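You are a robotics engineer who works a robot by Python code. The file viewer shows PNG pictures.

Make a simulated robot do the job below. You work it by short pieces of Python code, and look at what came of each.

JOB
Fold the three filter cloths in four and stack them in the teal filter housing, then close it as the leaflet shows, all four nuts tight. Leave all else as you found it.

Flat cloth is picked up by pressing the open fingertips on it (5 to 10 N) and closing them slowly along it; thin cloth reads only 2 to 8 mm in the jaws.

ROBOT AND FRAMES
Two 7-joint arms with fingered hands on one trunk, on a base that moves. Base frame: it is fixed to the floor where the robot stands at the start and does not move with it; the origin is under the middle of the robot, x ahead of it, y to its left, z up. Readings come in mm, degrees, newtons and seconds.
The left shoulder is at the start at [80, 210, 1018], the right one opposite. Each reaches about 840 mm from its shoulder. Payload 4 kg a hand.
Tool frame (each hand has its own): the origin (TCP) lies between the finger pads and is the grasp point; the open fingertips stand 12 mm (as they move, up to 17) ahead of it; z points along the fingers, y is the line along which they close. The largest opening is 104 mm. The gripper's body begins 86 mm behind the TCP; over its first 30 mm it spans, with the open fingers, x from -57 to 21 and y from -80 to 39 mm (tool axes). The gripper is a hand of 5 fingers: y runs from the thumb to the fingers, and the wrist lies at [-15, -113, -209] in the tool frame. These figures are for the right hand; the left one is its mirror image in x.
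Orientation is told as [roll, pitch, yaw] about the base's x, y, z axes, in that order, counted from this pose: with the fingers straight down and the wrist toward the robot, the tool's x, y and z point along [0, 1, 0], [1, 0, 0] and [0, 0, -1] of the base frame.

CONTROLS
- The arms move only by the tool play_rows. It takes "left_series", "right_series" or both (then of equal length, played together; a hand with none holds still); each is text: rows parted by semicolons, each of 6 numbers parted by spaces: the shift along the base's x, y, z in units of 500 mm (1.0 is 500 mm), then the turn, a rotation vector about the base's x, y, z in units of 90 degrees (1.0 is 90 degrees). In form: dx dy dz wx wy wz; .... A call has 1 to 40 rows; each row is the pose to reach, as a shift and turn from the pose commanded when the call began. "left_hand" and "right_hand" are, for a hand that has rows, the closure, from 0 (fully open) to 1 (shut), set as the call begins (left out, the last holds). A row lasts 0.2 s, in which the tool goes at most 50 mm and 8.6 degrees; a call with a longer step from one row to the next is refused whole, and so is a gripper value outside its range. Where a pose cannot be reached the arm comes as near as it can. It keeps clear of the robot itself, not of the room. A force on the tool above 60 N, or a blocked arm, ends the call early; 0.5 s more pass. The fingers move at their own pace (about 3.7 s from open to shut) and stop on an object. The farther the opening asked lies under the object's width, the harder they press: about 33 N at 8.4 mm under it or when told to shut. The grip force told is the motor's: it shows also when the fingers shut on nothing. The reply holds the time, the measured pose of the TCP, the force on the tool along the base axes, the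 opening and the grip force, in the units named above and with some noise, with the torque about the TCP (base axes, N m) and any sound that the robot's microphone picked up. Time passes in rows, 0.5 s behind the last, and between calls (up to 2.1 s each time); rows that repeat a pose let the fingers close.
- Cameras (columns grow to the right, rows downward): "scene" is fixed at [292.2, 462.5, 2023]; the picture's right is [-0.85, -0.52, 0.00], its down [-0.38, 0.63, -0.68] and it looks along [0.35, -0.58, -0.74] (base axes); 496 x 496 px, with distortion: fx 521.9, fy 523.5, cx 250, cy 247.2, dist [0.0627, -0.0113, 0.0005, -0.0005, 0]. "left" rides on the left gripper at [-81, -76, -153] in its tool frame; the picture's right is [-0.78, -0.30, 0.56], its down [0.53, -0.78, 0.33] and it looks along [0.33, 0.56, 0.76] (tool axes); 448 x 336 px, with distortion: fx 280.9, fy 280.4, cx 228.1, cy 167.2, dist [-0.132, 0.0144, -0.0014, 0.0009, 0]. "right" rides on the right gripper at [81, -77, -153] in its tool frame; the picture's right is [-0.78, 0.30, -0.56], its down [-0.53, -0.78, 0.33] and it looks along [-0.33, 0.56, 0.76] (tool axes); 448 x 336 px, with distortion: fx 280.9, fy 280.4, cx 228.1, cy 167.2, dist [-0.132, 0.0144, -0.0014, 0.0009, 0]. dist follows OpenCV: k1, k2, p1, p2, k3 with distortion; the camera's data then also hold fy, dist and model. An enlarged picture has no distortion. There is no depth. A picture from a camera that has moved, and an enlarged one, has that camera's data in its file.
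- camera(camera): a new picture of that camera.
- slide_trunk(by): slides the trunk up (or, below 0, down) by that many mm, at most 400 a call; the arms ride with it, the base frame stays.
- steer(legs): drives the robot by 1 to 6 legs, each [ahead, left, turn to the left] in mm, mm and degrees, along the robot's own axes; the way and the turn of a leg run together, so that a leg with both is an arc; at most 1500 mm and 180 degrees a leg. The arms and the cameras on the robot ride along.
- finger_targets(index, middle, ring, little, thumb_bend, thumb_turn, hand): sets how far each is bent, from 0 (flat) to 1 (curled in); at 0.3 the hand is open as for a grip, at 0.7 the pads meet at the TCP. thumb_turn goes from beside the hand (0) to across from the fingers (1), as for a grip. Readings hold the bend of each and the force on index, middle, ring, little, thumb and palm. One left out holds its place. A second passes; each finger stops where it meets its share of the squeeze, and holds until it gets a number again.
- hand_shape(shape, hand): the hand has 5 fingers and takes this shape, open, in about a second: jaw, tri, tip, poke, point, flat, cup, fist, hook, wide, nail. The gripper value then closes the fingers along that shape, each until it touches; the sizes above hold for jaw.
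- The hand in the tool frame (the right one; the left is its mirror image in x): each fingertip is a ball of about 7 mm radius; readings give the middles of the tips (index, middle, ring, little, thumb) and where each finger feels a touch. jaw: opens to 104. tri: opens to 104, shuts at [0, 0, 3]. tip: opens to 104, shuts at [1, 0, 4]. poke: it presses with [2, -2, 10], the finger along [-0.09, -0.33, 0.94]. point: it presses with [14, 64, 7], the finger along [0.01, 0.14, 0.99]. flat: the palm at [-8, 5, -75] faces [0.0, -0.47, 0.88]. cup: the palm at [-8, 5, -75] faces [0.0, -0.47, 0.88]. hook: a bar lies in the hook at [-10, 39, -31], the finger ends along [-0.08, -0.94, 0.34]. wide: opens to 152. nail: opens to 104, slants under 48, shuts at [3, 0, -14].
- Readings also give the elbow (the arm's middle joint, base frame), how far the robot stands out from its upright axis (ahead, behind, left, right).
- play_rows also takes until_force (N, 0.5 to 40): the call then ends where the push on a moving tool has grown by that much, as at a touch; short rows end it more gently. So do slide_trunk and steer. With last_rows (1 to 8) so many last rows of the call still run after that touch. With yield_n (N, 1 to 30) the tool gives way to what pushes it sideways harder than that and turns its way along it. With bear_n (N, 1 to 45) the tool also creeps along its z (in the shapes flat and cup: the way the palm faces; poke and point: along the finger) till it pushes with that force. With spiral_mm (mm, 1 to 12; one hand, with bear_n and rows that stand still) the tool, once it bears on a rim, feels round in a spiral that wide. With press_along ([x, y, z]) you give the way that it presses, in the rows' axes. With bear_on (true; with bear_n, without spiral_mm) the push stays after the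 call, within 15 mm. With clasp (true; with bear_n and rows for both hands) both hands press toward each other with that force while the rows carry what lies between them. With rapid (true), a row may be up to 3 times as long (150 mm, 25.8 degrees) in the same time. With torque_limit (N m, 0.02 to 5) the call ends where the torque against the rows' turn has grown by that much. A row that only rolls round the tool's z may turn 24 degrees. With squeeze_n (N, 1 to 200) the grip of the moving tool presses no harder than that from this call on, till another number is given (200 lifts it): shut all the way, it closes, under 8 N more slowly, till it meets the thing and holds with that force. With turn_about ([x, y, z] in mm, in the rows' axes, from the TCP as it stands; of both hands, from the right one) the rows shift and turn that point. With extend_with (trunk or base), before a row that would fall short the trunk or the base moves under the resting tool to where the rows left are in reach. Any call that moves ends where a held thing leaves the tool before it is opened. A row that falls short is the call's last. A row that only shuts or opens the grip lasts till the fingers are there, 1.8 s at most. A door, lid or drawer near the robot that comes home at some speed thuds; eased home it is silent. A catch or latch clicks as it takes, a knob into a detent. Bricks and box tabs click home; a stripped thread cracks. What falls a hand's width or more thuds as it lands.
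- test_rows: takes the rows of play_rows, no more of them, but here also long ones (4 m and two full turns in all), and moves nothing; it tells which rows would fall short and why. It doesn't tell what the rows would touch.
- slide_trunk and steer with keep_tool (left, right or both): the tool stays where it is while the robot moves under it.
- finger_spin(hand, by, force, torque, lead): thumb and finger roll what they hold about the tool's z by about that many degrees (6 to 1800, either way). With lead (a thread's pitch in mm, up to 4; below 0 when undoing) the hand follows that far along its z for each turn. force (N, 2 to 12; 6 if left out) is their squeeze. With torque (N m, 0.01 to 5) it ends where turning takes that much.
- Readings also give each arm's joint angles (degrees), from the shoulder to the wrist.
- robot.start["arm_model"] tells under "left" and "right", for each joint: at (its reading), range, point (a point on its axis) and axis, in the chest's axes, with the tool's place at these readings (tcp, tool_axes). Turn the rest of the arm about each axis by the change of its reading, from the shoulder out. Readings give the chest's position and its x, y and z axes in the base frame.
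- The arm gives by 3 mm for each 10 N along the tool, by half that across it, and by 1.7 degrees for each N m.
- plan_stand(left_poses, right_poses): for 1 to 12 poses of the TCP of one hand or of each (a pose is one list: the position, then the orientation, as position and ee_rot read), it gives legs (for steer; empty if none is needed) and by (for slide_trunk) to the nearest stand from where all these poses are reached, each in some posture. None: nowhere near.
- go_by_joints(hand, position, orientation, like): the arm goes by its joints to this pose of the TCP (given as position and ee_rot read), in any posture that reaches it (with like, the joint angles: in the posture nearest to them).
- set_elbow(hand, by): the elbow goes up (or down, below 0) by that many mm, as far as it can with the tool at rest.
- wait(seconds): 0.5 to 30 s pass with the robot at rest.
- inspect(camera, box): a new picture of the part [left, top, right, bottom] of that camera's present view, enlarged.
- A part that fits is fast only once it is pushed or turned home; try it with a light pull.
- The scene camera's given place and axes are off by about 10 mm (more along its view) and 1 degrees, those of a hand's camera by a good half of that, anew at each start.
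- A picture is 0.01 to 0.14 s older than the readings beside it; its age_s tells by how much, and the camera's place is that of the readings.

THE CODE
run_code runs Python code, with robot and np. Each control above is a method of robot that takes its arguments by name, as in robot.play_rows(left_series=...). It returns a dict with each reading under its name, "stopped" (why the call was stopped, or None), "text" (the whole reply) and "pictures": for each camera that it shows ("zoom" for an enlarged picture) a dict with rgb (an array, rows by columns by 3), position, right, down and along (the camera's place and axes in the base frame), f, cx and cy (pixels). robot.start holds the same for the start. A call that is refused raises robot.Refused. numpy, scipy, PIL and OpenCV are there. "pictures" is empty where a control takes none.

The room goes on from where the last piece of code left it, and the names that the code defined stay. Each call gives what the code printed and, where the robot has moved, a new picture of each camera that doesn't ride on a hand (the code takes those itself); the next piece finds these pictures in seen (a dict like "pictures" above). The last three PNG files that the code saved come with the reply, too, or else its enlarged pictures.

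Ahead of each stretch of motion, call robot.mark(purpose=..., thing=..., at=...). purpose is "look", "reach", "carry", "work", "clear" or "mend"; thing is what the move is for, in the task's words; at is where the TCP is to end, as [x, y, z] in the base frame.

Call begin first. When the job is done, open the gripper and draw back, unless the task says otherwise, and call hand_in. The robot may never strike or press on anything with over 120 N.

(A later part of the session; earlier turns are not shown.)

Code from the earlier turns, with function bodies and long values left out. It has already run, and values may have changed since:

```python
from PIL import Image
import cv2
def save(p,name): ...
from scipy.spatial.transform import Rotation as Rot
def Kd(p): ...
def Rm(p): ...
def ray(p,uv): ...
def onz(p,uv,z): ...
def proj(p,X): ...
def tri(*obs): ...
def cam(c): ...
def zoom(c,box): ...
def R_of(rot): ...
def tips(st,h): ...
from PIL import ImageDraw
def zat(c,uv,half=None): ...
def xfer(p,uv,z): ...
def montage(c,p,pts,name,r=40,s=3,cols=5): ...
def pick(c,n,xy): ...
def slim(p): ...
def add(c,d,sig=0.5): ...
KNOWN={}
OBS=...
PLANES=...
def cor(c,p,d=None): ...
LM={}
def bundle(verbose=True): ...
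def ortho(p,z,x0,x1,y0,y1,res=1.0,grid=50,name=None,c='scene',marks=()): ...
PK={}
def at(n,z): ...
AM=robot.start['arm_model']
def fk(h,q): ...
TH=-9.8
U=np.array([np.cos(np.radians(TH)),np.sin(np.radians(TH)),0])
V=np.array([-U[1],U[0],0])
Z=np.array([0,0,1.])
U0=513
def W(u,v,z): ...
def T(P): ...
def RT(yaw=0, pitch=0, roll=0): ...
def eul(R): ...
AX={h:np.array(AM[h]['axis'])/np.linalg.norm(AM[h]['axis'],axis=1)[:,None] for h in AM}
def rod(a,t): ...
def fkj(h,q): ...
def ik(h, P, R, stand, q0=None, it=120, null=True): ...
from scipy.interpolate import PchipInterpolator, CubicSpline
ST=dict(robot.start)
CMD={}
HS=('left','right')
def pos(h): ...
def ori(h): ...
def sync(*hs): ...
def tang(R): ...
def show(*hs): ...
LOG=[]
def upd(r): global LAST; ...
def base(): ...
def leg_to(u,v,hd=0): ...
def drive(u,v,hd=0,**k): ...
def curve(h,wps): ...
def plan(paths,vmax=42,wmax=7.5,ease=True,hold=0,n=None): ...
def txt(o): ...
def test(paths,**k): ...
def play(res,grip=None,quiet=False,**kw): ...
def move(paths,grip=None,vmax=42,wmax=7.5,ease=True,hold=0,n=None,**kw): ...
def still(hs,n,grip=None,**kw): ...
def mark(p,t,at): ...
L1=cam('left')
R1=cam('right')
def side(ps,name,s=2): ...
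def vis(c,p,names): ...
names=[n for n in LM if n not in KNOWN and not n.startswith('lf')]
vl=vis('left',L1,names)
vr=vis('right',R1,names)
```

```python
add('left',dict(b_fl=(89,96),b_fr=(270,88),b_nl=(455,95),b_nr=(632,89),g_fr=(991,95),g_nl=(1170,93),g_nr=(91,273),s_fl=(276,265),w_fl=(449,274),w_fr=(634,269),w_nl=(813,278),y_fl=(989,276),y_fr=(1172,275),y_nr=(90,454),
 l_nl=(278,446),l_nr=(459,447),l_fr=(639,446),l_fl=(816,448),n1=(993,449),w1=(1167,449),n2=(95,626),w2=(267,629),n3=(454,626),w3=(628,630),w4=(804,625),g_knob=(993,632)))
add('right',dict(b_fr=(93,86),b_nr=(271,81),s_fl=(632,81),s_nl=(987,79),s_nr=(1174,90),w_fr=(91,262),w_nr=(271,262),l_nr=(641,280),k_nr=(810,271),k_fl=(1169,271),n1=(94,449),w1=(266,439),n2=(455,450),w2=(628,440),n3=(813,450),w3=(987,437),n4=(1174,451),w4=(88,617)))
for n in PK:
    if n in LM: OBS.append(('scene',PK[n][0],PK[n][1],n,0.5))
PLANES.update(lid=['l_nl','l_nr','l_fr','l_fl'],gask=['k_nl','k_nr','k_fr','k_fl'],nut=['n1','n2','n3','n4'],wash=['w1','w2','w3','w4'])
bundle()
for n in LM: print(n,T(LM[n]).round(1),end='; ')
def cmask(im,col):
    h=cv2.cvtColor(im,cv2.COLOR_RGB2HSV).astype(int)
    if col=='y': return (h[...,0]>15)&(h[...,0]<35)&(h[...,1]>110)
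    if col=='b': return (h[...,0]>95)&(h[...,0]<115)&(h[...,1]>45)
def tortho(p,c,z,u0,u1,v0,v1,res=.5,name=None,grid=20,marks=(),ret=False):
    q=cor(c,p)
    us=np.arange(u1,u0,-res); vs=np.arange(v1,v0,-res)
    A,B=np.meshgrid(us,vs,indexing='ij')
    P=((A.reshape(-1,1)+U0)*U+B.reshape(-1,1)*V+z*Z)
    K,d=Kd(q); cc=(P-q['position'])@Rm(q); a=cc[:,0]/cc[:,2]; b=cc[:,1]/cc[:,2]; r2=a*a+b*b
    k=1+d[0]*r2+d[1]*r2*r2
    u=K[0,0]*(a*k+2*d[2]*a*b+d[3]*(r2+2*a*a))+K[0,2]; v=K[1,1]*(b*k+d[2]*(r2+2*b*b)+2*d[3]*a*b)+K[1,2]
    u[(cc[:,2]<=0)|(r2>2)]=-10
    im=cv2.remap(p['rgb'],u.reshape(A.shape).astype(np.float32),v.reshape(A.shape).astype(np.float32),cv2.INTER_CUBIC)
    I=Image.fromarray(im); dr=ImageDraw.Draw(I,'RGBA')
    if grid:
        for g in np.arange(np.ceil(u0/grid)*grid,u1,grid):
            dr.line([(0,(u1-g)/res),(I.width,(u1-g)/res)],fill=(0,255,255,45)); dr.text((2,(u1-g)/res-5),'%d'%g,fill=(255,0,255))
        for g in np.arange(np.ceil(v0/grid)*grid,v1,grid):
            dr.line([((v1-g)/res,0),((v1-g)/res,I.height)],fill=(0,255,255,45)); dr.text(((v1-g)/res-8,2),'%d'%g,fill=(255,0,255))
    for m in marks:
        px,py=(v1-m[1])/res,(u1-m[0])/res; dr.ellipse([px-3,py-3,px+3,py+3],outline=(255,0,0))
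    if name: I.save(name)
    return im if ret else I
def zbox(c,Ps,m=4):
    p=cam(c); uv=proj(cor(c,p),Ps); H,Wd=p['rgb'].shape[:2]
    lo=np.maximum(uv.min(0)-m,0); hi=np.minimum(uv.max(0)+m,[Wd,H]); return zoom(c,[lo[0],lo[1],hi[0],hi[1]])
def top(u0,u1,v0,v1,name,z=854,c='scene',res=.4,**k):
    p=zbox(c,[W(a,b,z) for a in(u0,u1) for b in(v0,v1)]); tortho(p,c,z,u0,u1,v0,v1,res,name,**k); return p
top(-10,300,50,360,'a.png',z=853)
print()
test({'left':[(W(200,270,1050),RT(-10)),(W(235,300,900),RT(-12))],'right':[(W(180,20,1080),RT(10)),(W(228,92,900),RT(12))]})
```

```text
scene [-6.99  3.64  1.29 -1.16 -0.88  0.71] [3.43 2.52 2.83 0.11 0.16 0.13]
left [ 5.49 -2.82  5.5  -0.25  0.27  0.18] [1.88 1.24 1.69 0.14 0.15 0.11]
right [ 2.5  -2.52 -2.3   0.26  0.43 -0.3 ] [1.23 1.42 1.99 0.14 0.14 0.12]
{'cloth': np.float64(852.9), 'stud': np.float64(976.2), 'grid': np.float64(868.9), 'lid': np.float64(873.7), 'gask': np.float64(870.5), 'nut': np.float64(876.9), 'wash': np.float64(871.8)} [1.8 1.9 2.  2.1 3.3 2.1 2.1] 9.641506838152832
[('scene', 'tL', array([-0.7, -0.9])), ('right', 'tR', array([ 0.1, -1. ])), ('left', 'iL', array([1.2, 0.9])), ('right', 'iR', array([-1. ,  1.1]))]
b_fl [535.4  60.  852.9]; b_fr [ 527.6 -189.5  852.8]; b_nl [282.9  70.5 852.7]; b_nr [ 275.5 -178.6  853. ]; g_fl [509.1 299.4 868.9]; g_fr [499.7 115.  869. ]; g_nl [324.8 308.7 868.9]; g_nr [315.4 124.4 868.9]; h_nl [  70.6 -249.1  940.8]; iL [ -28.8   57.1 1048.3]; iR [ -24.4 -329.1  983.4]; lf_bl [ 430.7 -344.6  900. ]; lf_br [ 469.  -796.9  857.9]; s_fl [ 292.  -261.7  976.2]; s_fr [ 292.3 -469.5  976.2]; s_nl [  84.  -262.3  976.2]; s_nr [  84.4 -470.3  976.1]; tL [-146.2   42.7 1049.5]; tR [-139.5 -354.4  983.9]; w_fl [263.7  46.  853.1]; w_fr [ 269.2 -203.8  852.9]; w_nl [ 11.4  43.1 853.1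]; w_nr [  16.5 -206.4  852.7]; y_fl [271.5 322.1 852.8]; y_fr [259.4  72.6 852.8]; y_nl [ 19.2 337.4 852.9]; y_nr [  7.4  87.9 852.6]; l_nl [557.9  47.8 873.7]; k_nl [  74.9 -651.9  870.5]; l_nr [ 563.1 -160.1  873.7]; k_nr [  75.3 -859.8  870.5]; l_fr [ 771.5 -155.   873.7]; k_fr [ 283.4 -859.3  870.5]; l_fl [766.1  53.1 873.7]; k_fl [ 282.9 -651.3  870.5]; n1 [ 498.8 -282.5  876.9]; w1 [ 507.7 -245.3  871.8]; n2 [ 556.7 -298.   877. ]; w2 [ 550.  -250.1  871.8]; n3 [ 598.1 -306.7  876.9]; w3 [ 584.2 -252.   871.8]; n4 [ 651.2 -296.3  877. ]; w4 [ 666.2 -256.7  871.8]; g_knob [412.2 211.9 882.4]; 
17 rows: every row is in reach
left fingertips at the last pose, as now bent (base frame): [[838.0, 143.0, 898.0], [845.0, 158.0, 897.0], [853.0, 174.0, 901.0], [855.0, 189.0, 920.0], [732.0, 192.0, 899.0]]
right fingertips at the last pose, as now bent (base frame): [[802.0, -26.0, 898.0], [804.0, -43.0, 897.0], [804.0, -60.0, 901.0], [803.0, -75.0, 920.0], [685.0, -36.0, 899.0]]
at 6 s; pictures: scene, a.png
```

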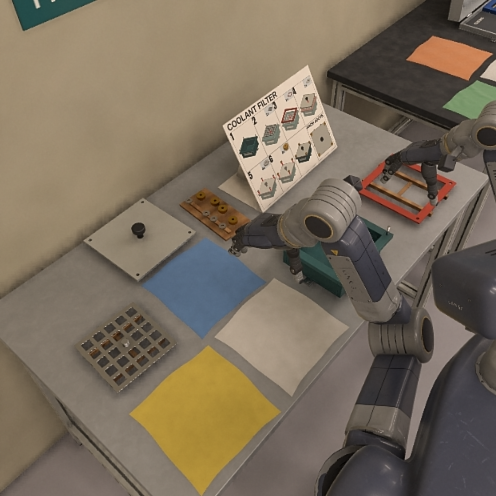

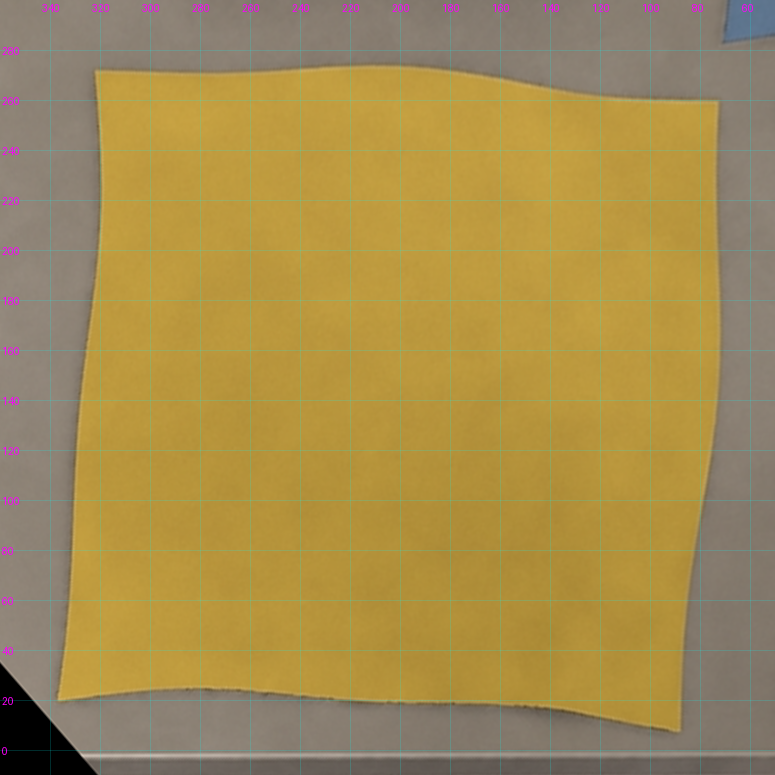

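```python
mark('reach','yellow filter cloth',W(226,96,878))
move({'left':[(W(205,270,1030),RT(-12)),(W(237,298,878),RT(-15))],'right':[(W(180,30,1060),RT(8)),(W(226,96,878),RT(9))]},grip=0.63)
for h in HS: print(ST[h+'_fingertips'],ST[h+'_bend'])
side([cam('left'),cam('right')],'a.png')
```

```text
>> None ["left joints allow a turn about the tool's z of: [90.0, -140.0]", "right joints allow a turn about the tool's z of: [80.0, -40.0]"]
left T [235.7 299.5 879. ] ypr [-14.9  -0.2  -0.1] F [-0.3, -0.7, -0.6] w 39.0 g 0.1 ff [0.0, 0.0, 0.0, 0.1, 0.1, 0.0] q [-34, 60, 91, 78, -26, -67, -70] elb [ -67.  115. 1117.]
right T [224.3  97.3 879.3] ypr [9.1 0.2 0.2] F [0.1, -2.5, 0.2] w 37.6 g 0.0 ff [0.1, 0.0, 0.0, 0.0, 0.0, 0.1] q [9, 68, -97, 69, 36, -58, 69] elb [  -2. -207. 1155.]
[[-5.3, 27.2, 4.3], [10.7, 26.4, 5.1], [27.5, 27.4, -0.9], [42.1, 29.2, -10.6], [-0.2, -27.1, 1.8]] [0.55, 0.56, 0.55, 0.55, 0.55, 1.0]
[[5.7, 25.9, 3.7], [-11.1, 26.9, 3.5], [-27.3, 26.9, -0.5], [-42.1, 29.0, -12.1], [0.2, -27.2, 3.0]] [0.55, 0.55, 0.55, 0.55, 0.55, 1.0]
at 11 s; pictures: scene, a.png
```

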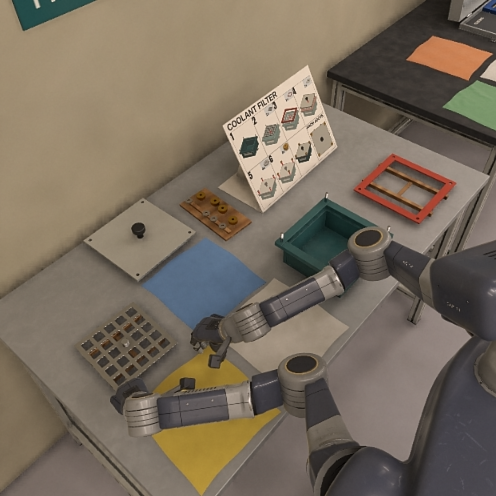

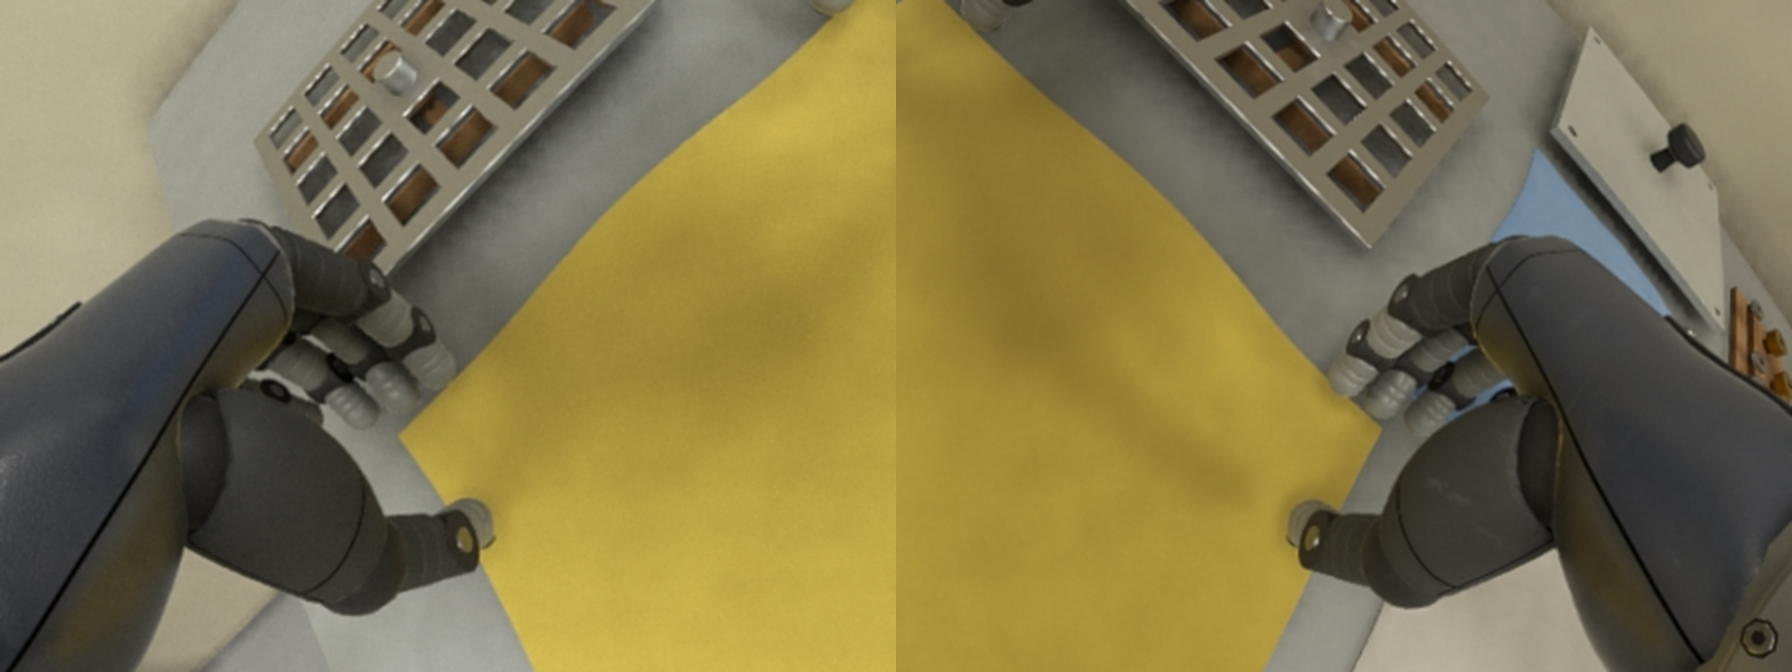

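```python
def arc(P0,P1,Ra,Rb,H,n=8):
    rv=Rot.from_matrix(Rb@Ra.T).as_rotvec(); w=[]
    for k in range(1,n+1):
        th=np.pi*k/n; s=(1-np.cos(th))/2; s=0.6*s+0.4*k/n
        w.append((P0+(P1-P0)*s+Z*H*np.sin(th),Rot.from_rotvec(rv*k/n).as_matrix()@Ra))
    return w
test({'left':arc(W(237,298,865),W(90,307,885),RT(-15),RT(-15,25),55),'right':arc(W(226,96,865),W(78,105,885),RT(9),RT(9,25),55)},vmax=20)
```

```text
11 rows: every row is in reach
left fingertips at the last pose, as now bent (base frame): [[666.0, 185.0, 894.0], [672.0, 201.0, 893.0], [678.0, 216.0, 897.0], [682.0, 231.0, 909.0], [624.0, 211.0, 872.0]]
right fingertips at the last pose, as now bent (base frame): [[624.0, 10.0, 893.0], [625.0, -7.0, 894.0], [623.0, -23.0, 898.0], [619.0, -38.0, 909.0], [576.0, 5.0, 872.0]]
at 11 s; pictures: scene
```

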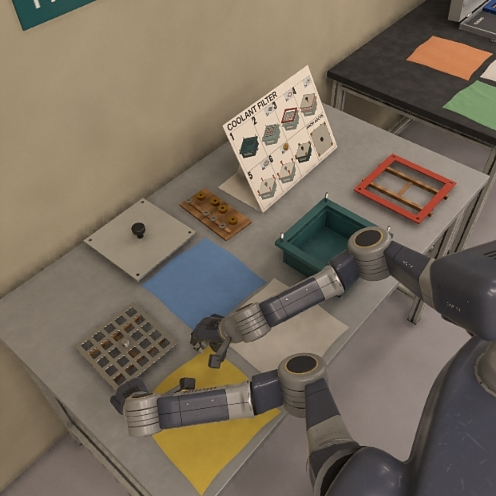

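```python
mark('reach','yellow filter cloth',W(226,96,863))
move({'left':[(W(237,298,865),RT(-15,1.5))],'right':[(W(226,96,865),RT(9,1.5))]},vmax=7,ease=False,hold=4,bear_n=7)
for h in HS: print(ST[h+'_fingertips'],T(tips(ST,h)[0]),T(tips(ST,h)[4]))
print(LAST['text'])
side([cam('left'),cam('right')],'a.png')
```

```text
>> None ["left joints allow a turn about the tool's z of: [90.0, -50.0]", "right joints allow a turn about the tool's z of: [80.0, -30.0]"]
left T [235.5 299.3 862.9] ypr [-14.9   1.2   0. ] F [-1.4, -0.1, 6.1] w 38.5 g 0.1 ff [0.0, 0.0, 0.1, 0.0, 0.0, 0.1] q [-34, 58, 92, 76, -22, -65, -72] elb [ -72.  119. 1107.]
right T [223.9  97.4 863.1] ypr [9.1 1.3 0.1] F [-0.7, -0.1, 8.0] w 38.5 g 0.0 ff [0.1, 0.1, 0.0, 0.0, 0.0, 0.0] q [8, 66, -98, 68, 32, -56, 71] elb [  -6. -204. 1145.]
[[-5.3, 27.2, 4.3], [10.7, 26.4, 5.1], [27.5, 27.4, -0.9], [42.1, 29.2, -10.6], [-0.2, -27.1, 1.8]] [260.48792206 287.12858637 859.17057688] [209.28599103 306.02981533 860.53285519]
[[5.7, 25.9, 3.7], [-11.1, 26.9, 3.5], [-27.3, 26.9, -0.5], [-42.1, 29.0, -12.1], [0.2, -28.0, 3.0]] [248.61418323 107.18670954 859.99850573] [196.26087288  93.2297326  859.46588038]
time_s: 12.1
left_position: [788.5, 167.5, 862.9]
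left_ee_rot: [0.0, -1.2, -24.7]
left_force: [-1.4, -0.1, 6.1]
left_mean force: [-1.38, -0.01, 7.6]
left_ft_torque: [0.29, 0.0, 0.22]
left_gripper_width: 38.5
left_grasp_force: 0.1
left_shape: jaw
left_bend: [0.55, 0.56, 0.55, 0.55, 0.56, 1.0]
left_finger forces: [0.0, 0.0, 0.1, 0.0, 0.0, 0.1]
left_fingertips: [[-5.3, 27.2, 4.3], [10.7, 26.4, 5.1], [27.5, 27.4, -0.9], [42.1, 29.2, -10.6], [-0.2, -27.1, 1.8]]
left_joint angles: [-33.6, 57.8, 92.2, 76.4, -22.3, -64.9, -71.7]
left_elbow: [455.0, 42.0, 1107.0]
right_position: [742.7, -29.4, 863.1]
right_ee_rot: [0.1, -1.3, -0.7]
right_force: [-0.7, -0.1, 8.0]
right_mean force: [-0.2, 0.02, 4.68]
right_ft_torque: [-0.18, 0.34, -0.05]
right_gripper_width: 38.5
right_grasp_force: 0.0
right_shape: jaw
right_bend: [0.55, 0.55, 0.55, 0.55, 0.54, 1.0]
right_finger forces: [0.1, 0.1, 0.0, 0.0, 0.0, 0.0]
right_fingertips: [[5.7, 25.9, 3.7], [-11.1, 26.9, 3.5], [-27.3, 26.9, -0.5], [-42.1, 29.0, -12.1], [0.2, -28.0, 3.0]]
right_joint angles: [8.5, 65.6, -97.7, 67.5, 32.2, -55.7, 70.6]
right_elbow: [465.0, -287.0, 1145.0]
left joints allow a turn about the tool's z of: [90.0, -50.0]
right joints allow a turn about the tool's z of: [80.0, -30.0]
trunk travel left (down, up): [-642.0, 198.0]
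robot x, y, heading: [167.9, 33.5, -9.9]
stands out: [650.0, 270.0, 330.0, 340.0]
chest position: [171.0, 39.0, 1266.5]
chest axes: [[0.9844, -0.1759, -0.0011], [0.1759, 0.9844, 0.0005], [0.001, -0.0007, 1.0]]
at 12 s; pictures: scene, a.png
```

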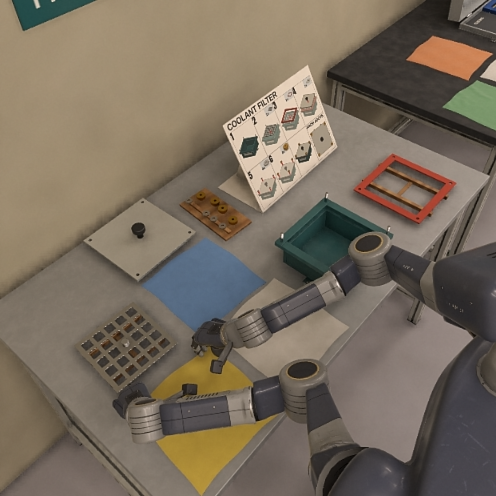

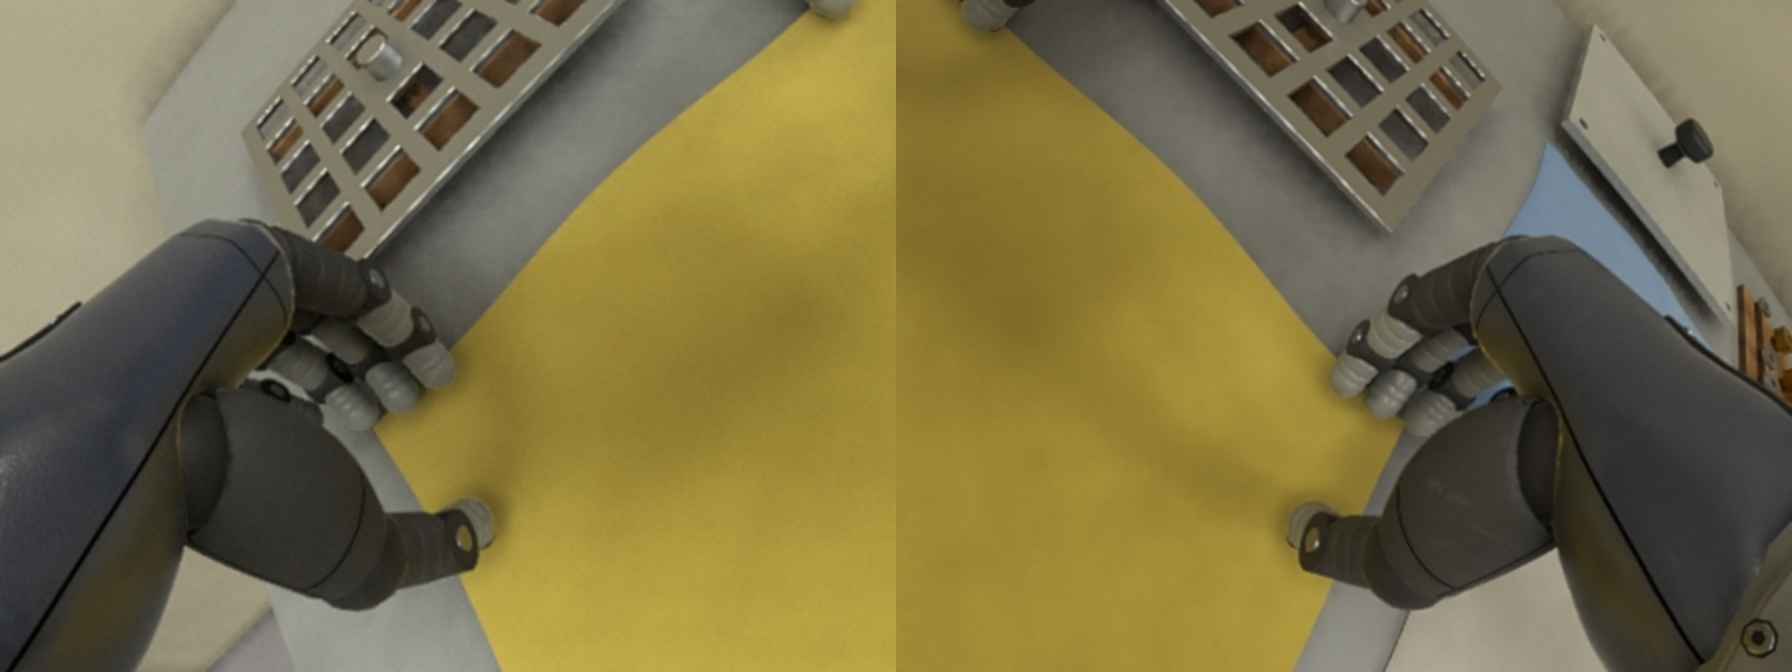

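```python
mark('work','yellow filter cloth',pos('right'))
still(HS,5,grip=1.0,bear_n=7,squeeze_n=15)
for h in HS: print(ST[h+'_fingertips'])
side([zoom('left',[150,140,330,275]),zoom('right',[118,140,298,275])],'a.png')
side([cam('left'),cam('right')],'b.png')
```

```text
>> None ["left joints allow a turn about the tool's z of: [90.0, -50.0]", "right joints allow a turn about the tool's z of: [80.0, -30.0]"]
left T [236.1 298.1 862.9] ypr [-15.    1.6  -0.1] F [-0.6, -2.2, 6.7] w 0.0 g 15.3 ff [0.0, 0.0, 0.0, 0.0, 0.1, 0.0] q [-34, 58, 92, 77, -22, -65, -72] elb [ -73.  119. 1107.]
right T [224.2  98.2 863.3] ypr [9.2 1.6 0.1] F [-0.3, 1.8, 6.5] w 0.0 g 15.3 ff [0.1, 0.1, 0.0, 0.0, 0.1, 0.1] q [8, 66, -98, 68, 32, -56, 71] elb [  -6. -204. 1144.]
[[-3.2, 4.3, 3.5], [11.2, 0.5, 4.1], [27.5, 0.2, 0.4], [42.0, 0.9, -12.3], [0.3, -10.1, 3.5]]
[[2.1, 1.8, 4.4], [-12.2, 3.0, 4.0], [-27.8, 0.0, 0.0], [-41.5, 1.4, -11.9], [-2.9, -11.2, 3.3]]
at 16 s; pictures: scene, a.png, b.png
```

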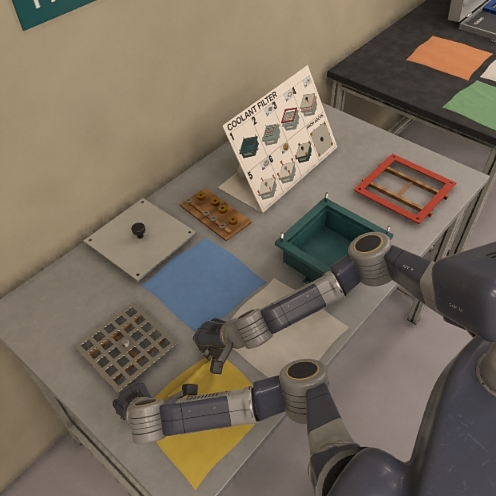

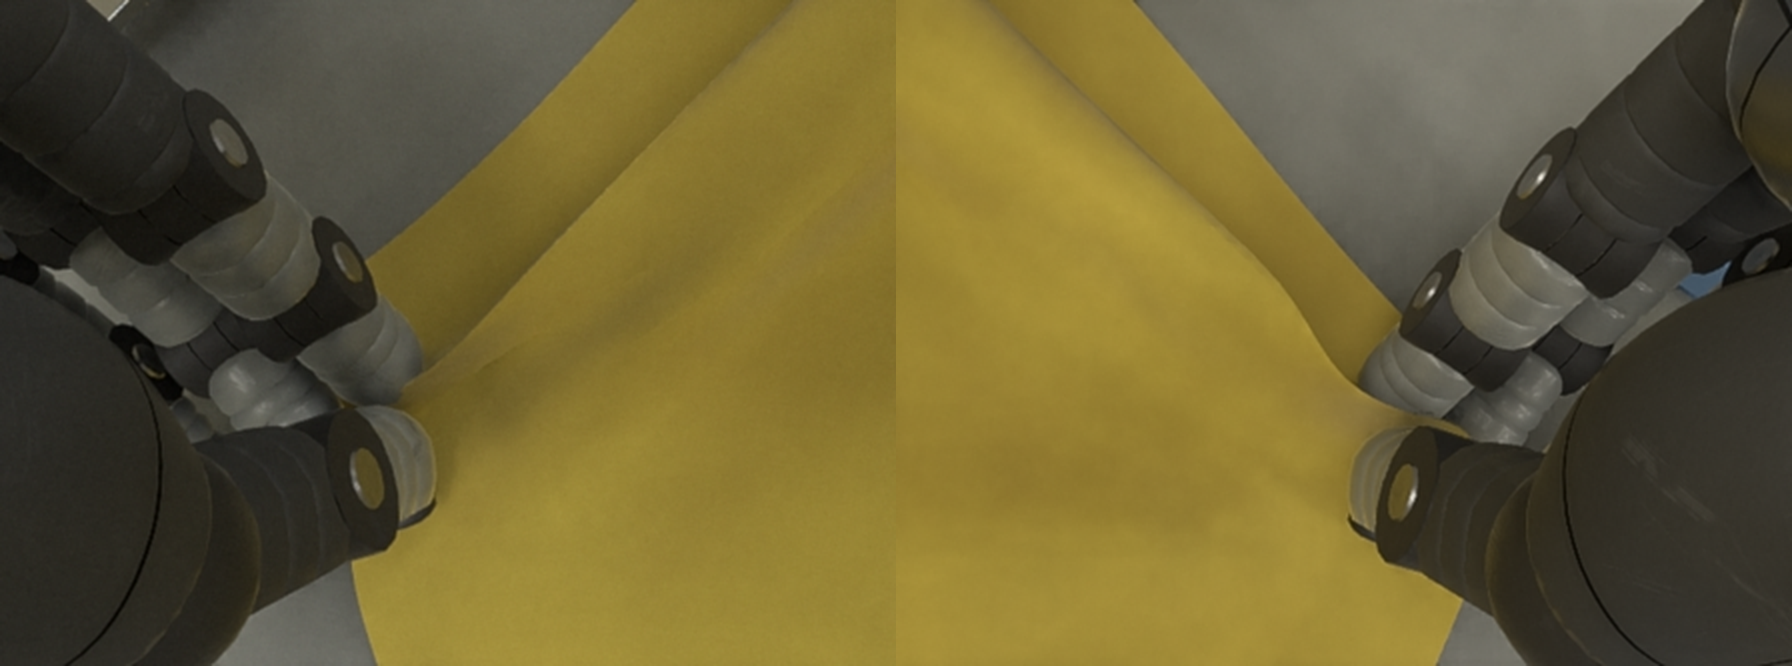

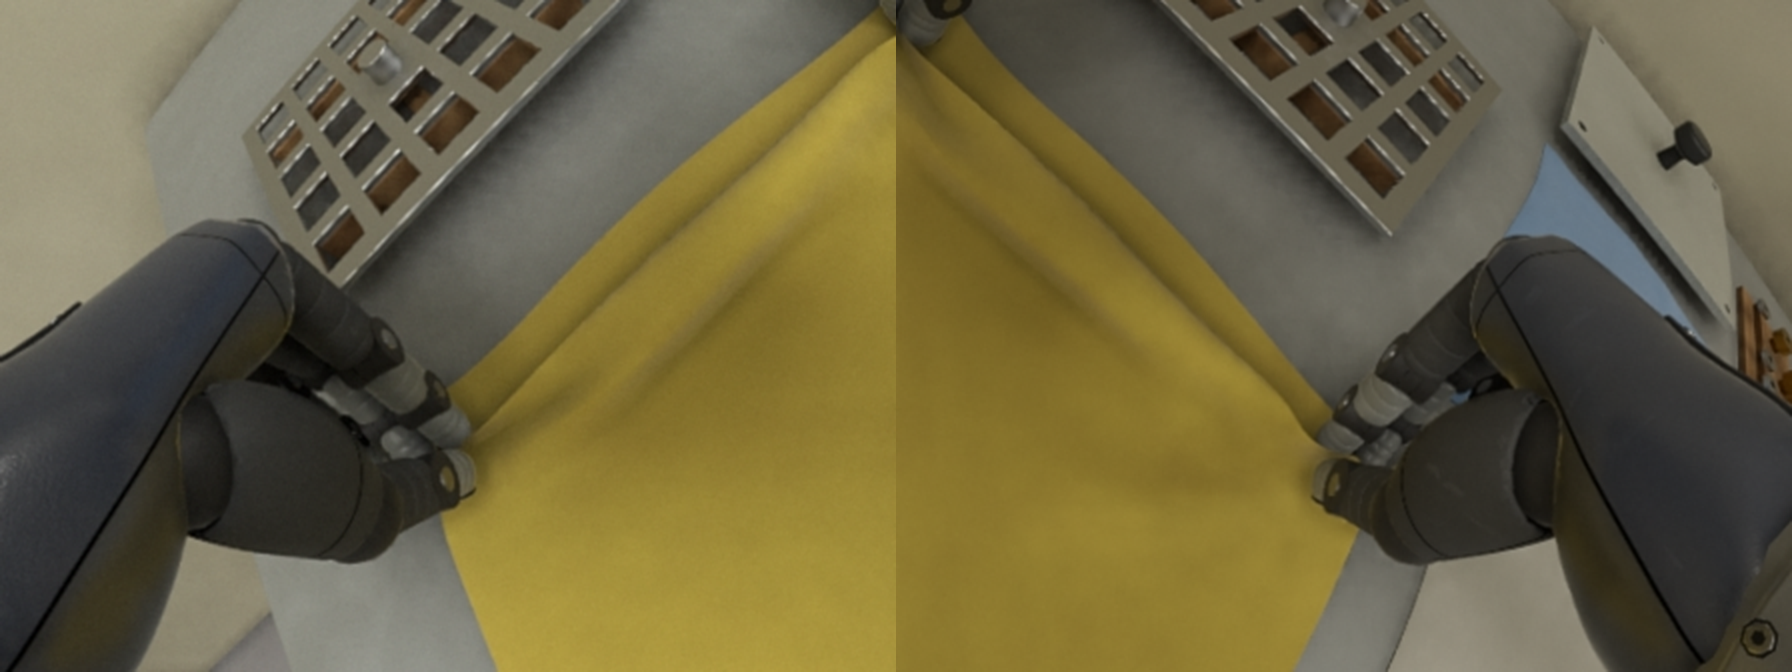

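```python
top(-10,300,50,360,'c.png',z=853)
mark('work','yellow filter cloth',W(78,105,885))
aL=arc(W(237,298,863),W(90,307,882),RT(-15,1.5),RT(-15,25),55); aR=arc(W(226,96,863),W(78,105,882),RT(9,1.5),RT(9,25),55)
move({'left':aL[:3],'right':aR[:3]},vmax=16)
side([zoom('left',[150,140,330,275]),zoom('right',[118,140,298,275])],'a.png')
side([cam('left'),cam('right')],'b.png')
```

```text
>> None ["left joints allow a turn about the tool's z of: [120.0, -70.0]", "right joints allow a turn about the tool's z of: [140.0, -50.0]"]
left T [187.4 302.  917.8] ypr [-14.9  10.3  -0.3] F [-0.4, -1.9, -1.7] w 0.0 g 15.1 ff [0.0, 0.0, 0.0, 0.0, 0.1, 0.0] q [-42, 56, 98, 98, -9, -76, -80] elb [-101.   93. 1103.]
right T [176.6  98.2 918.9] ypr [ 8.9 10.2  0.2] F [-1.1, -0.9, 0.7] w 0.0 g 15.0 ff [0.0, 0.1, 0.0, 0.1, 0.0, 0.0] q [15, 66, -100, 89, 18, -68, 83] elb [ -15. -235. 1146.]
at 21 s; pictures: scene, c.png, a.png, b.png
```

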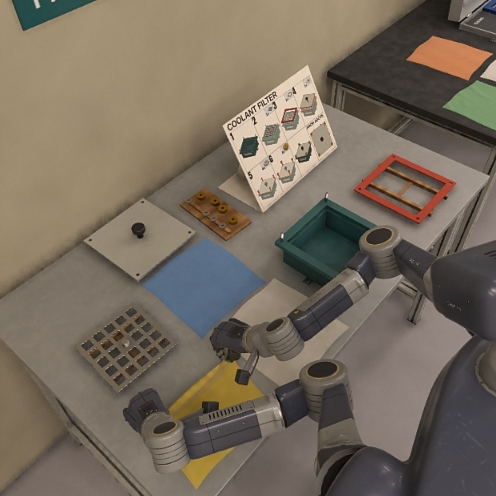

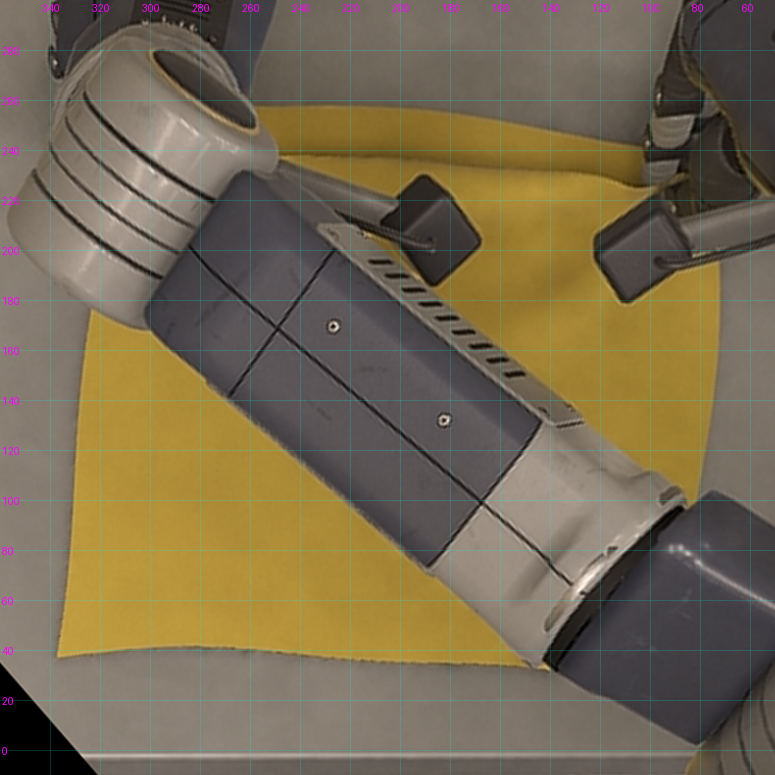

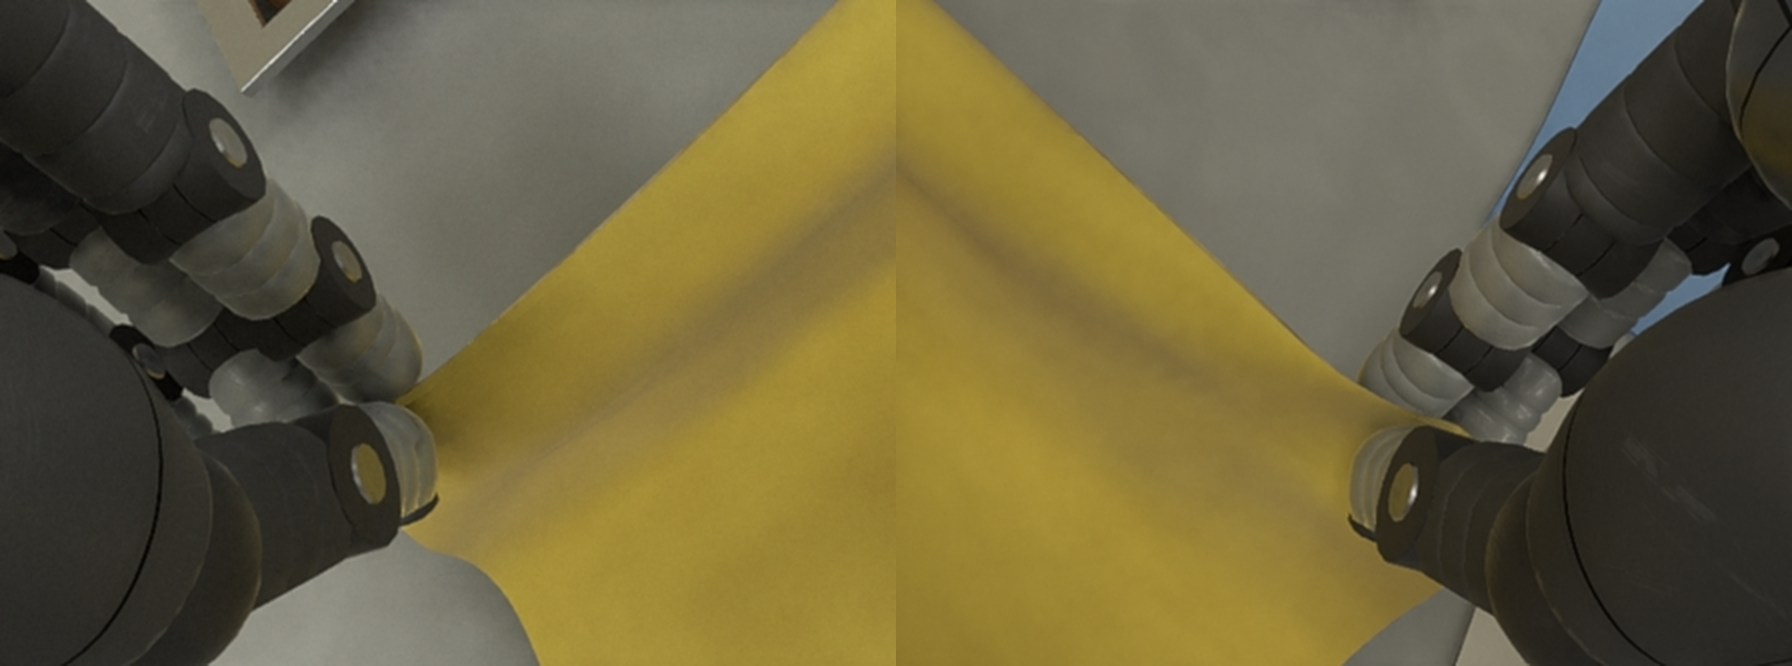

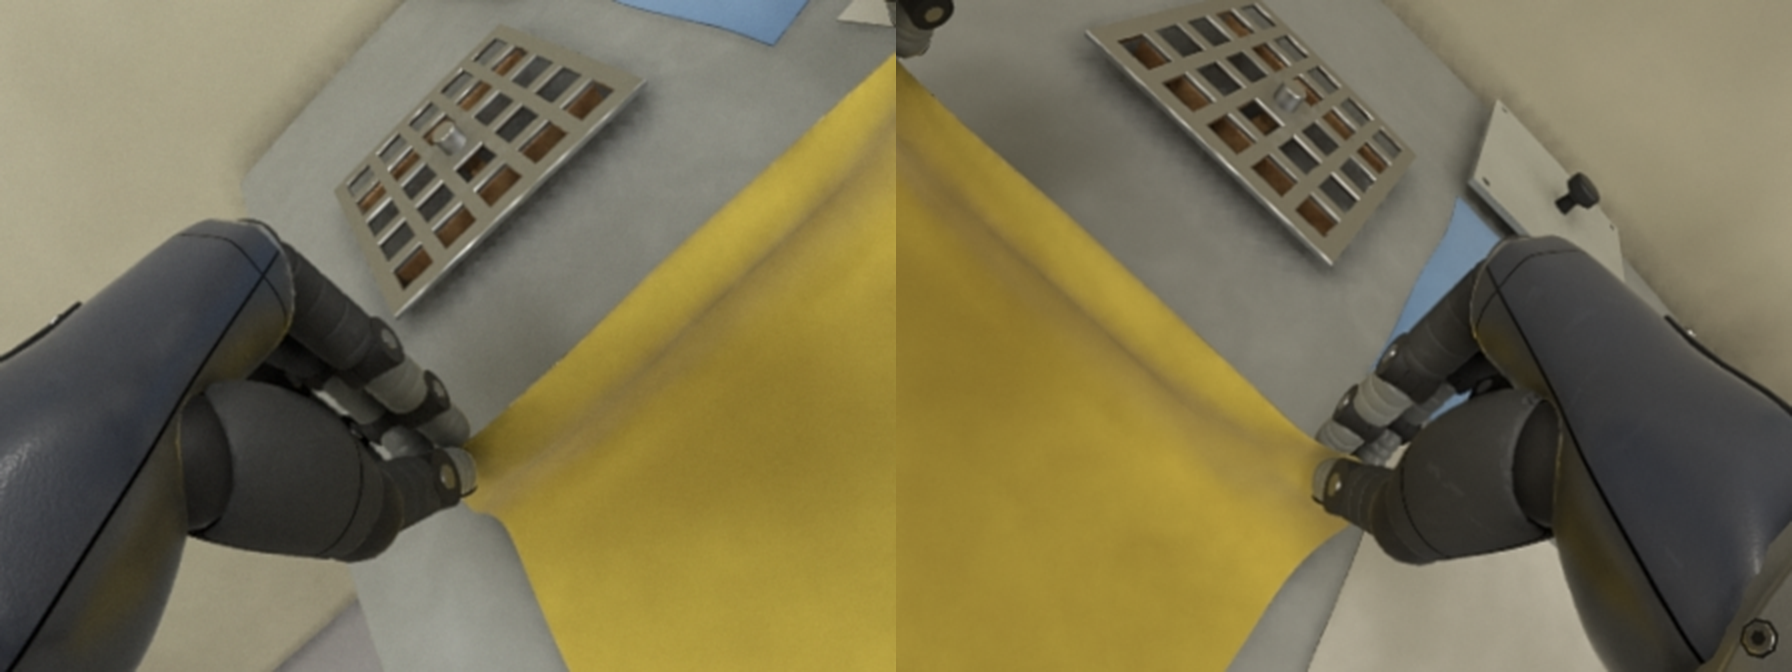

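```python
aL=arc(W(237,298,863),W(80,308,880),RT(-15,1.5),RT(-15,28),55); aR=arc(W(226,96,863),W(68,106,880),RT(9,1.5),RT(9,28),55)
mark('work','yellow filter cloth',W(68,106,880))
move({'left':aL[3:],'right':aR[3:]},vmax=16)
top(-10,300,50,360,'c.png',z=853)
side([cam('left'),cam('right')],'b.png')
```

```text
>> None ["left joints allow a turn about the tool's z of: [110.0, 0.0]", "right joints allow a turn about the tool's z of: [0.0, -320.0]"]
left T [ 78.8 309.  877.1] ypr [-15.   27.8  -0.2] F [-0.4, -2.3, -0.9] w 0.0 g 14.7 ff [0.0, 0.1, 0.1, 0.0, 0.0, 0.0] q [-71, 35, 135, 108, 41, -79, -93] elb [-226.   98. 1030.]
right T [ 68.  105.3 878.9] ypr [ 8.9 28.3 -0.1] F [-0.8, 0.3, 2.8] w 0.0 g 15.2 ff [0.0, 0.1, 0.0, 0.0, 0.0, 0.0] q [14, 51, -122, 99, -21, -87, 108] elb [ -44. -218. 1088.]
at 24 s; pictures: scene, c.png, b.png
```

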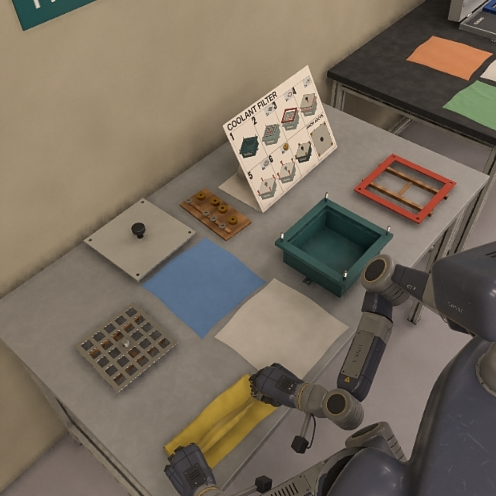

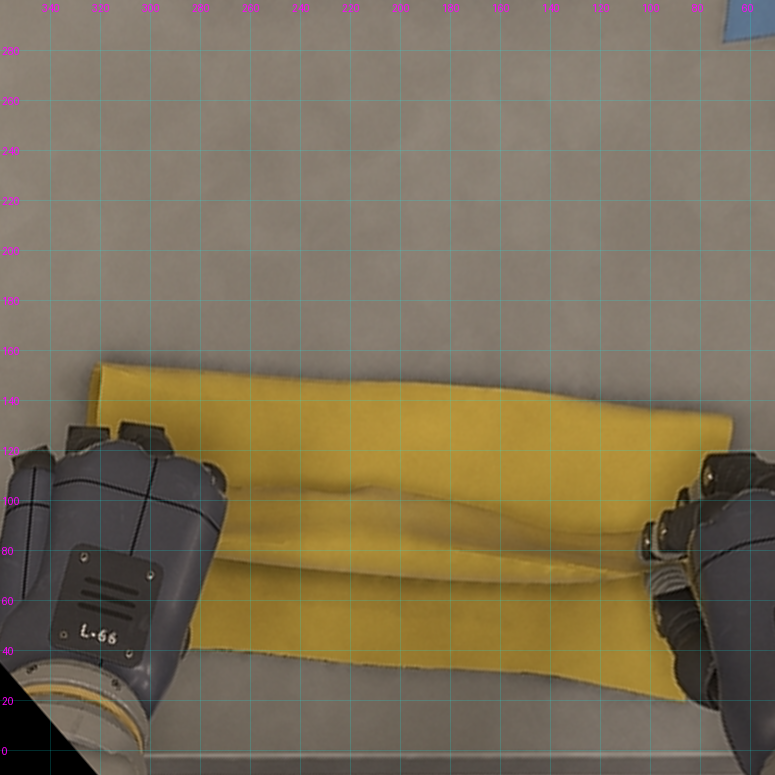

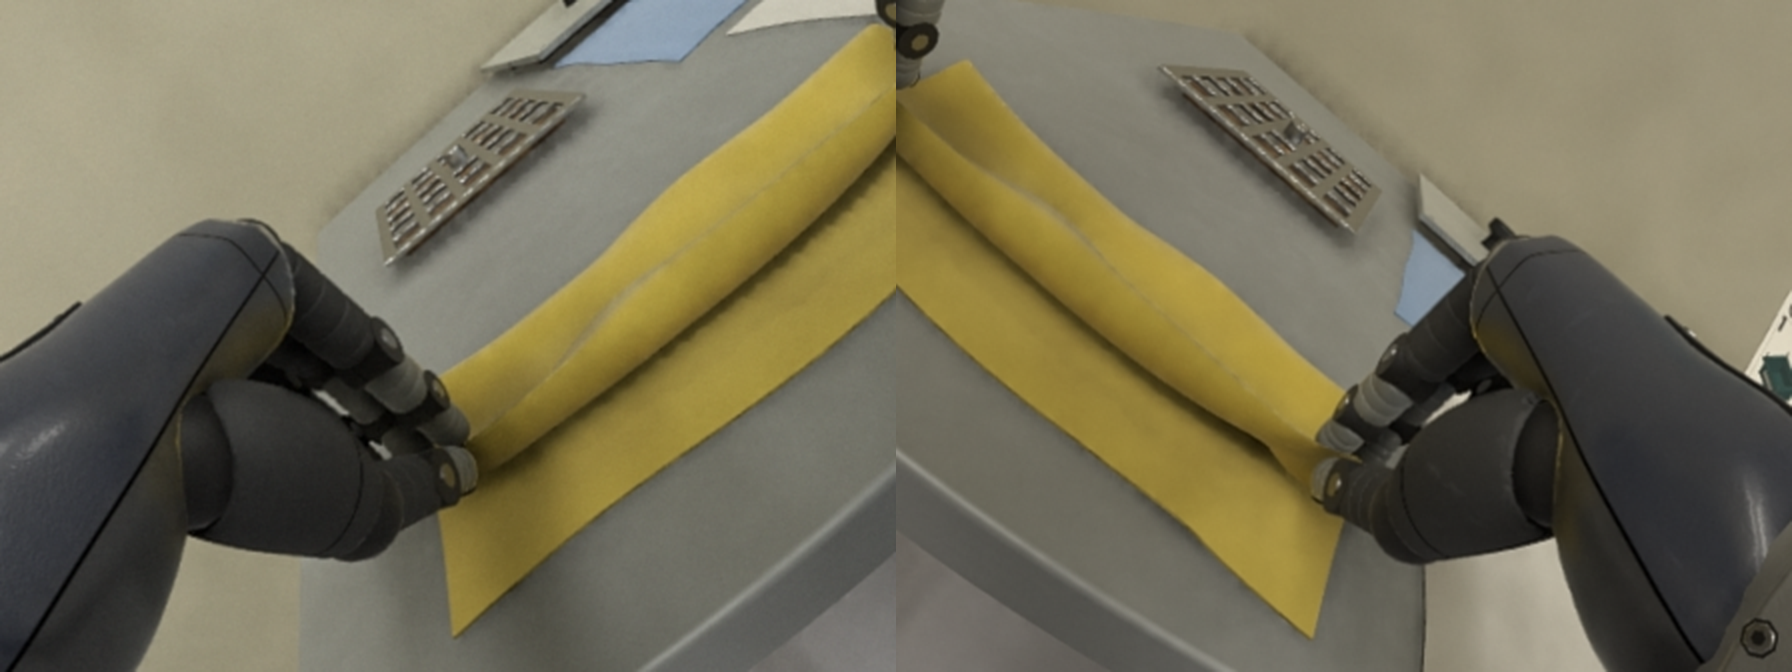

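```python
mark('clear','yellow filter cloth',W(68,106,884))
move({'left':[(W(80,308,884),None)],'right':[(W(68,106,884),None)]},grip=0.72,n=4,ease=False,hold=1)
top(-10,300,50,360,'c.png',z=853)
side([cam('left'),cam('right')],'b.png')
```

```text
>> None ["left joints allow a turn about the tool's z of: [110.0, 0.0]", "right joints allow a turn about the tool's z of: [0.0, -320.0]"]
left T [ 79.2 309.1 881.8] ypr [-15.1  27.8  -0.2] F [-0.9, -0.8, -2.8] w 28.1 g 0.0 ff [0.0, 0.0, 0.0, 0.1, 0.1, 0.1] q [-71, 35, 134, 109, 41, -79, -92] elb [-226.   98. 1030.]
right T [ 68.6 105.2 883. ] ypr [ 8.9 28.2 -0.1] F [-0.5, -1.1, 1.2] w 28.9 g 0.1 ff [0.1, 0.1, 0.0, 0.0, 0.0, 0.0] q [14, 52, -121, 100, -20, -87, 108] elb [ -44. -219. 1089.]
at 25 s; pictures: scene, c.png, b.png
```

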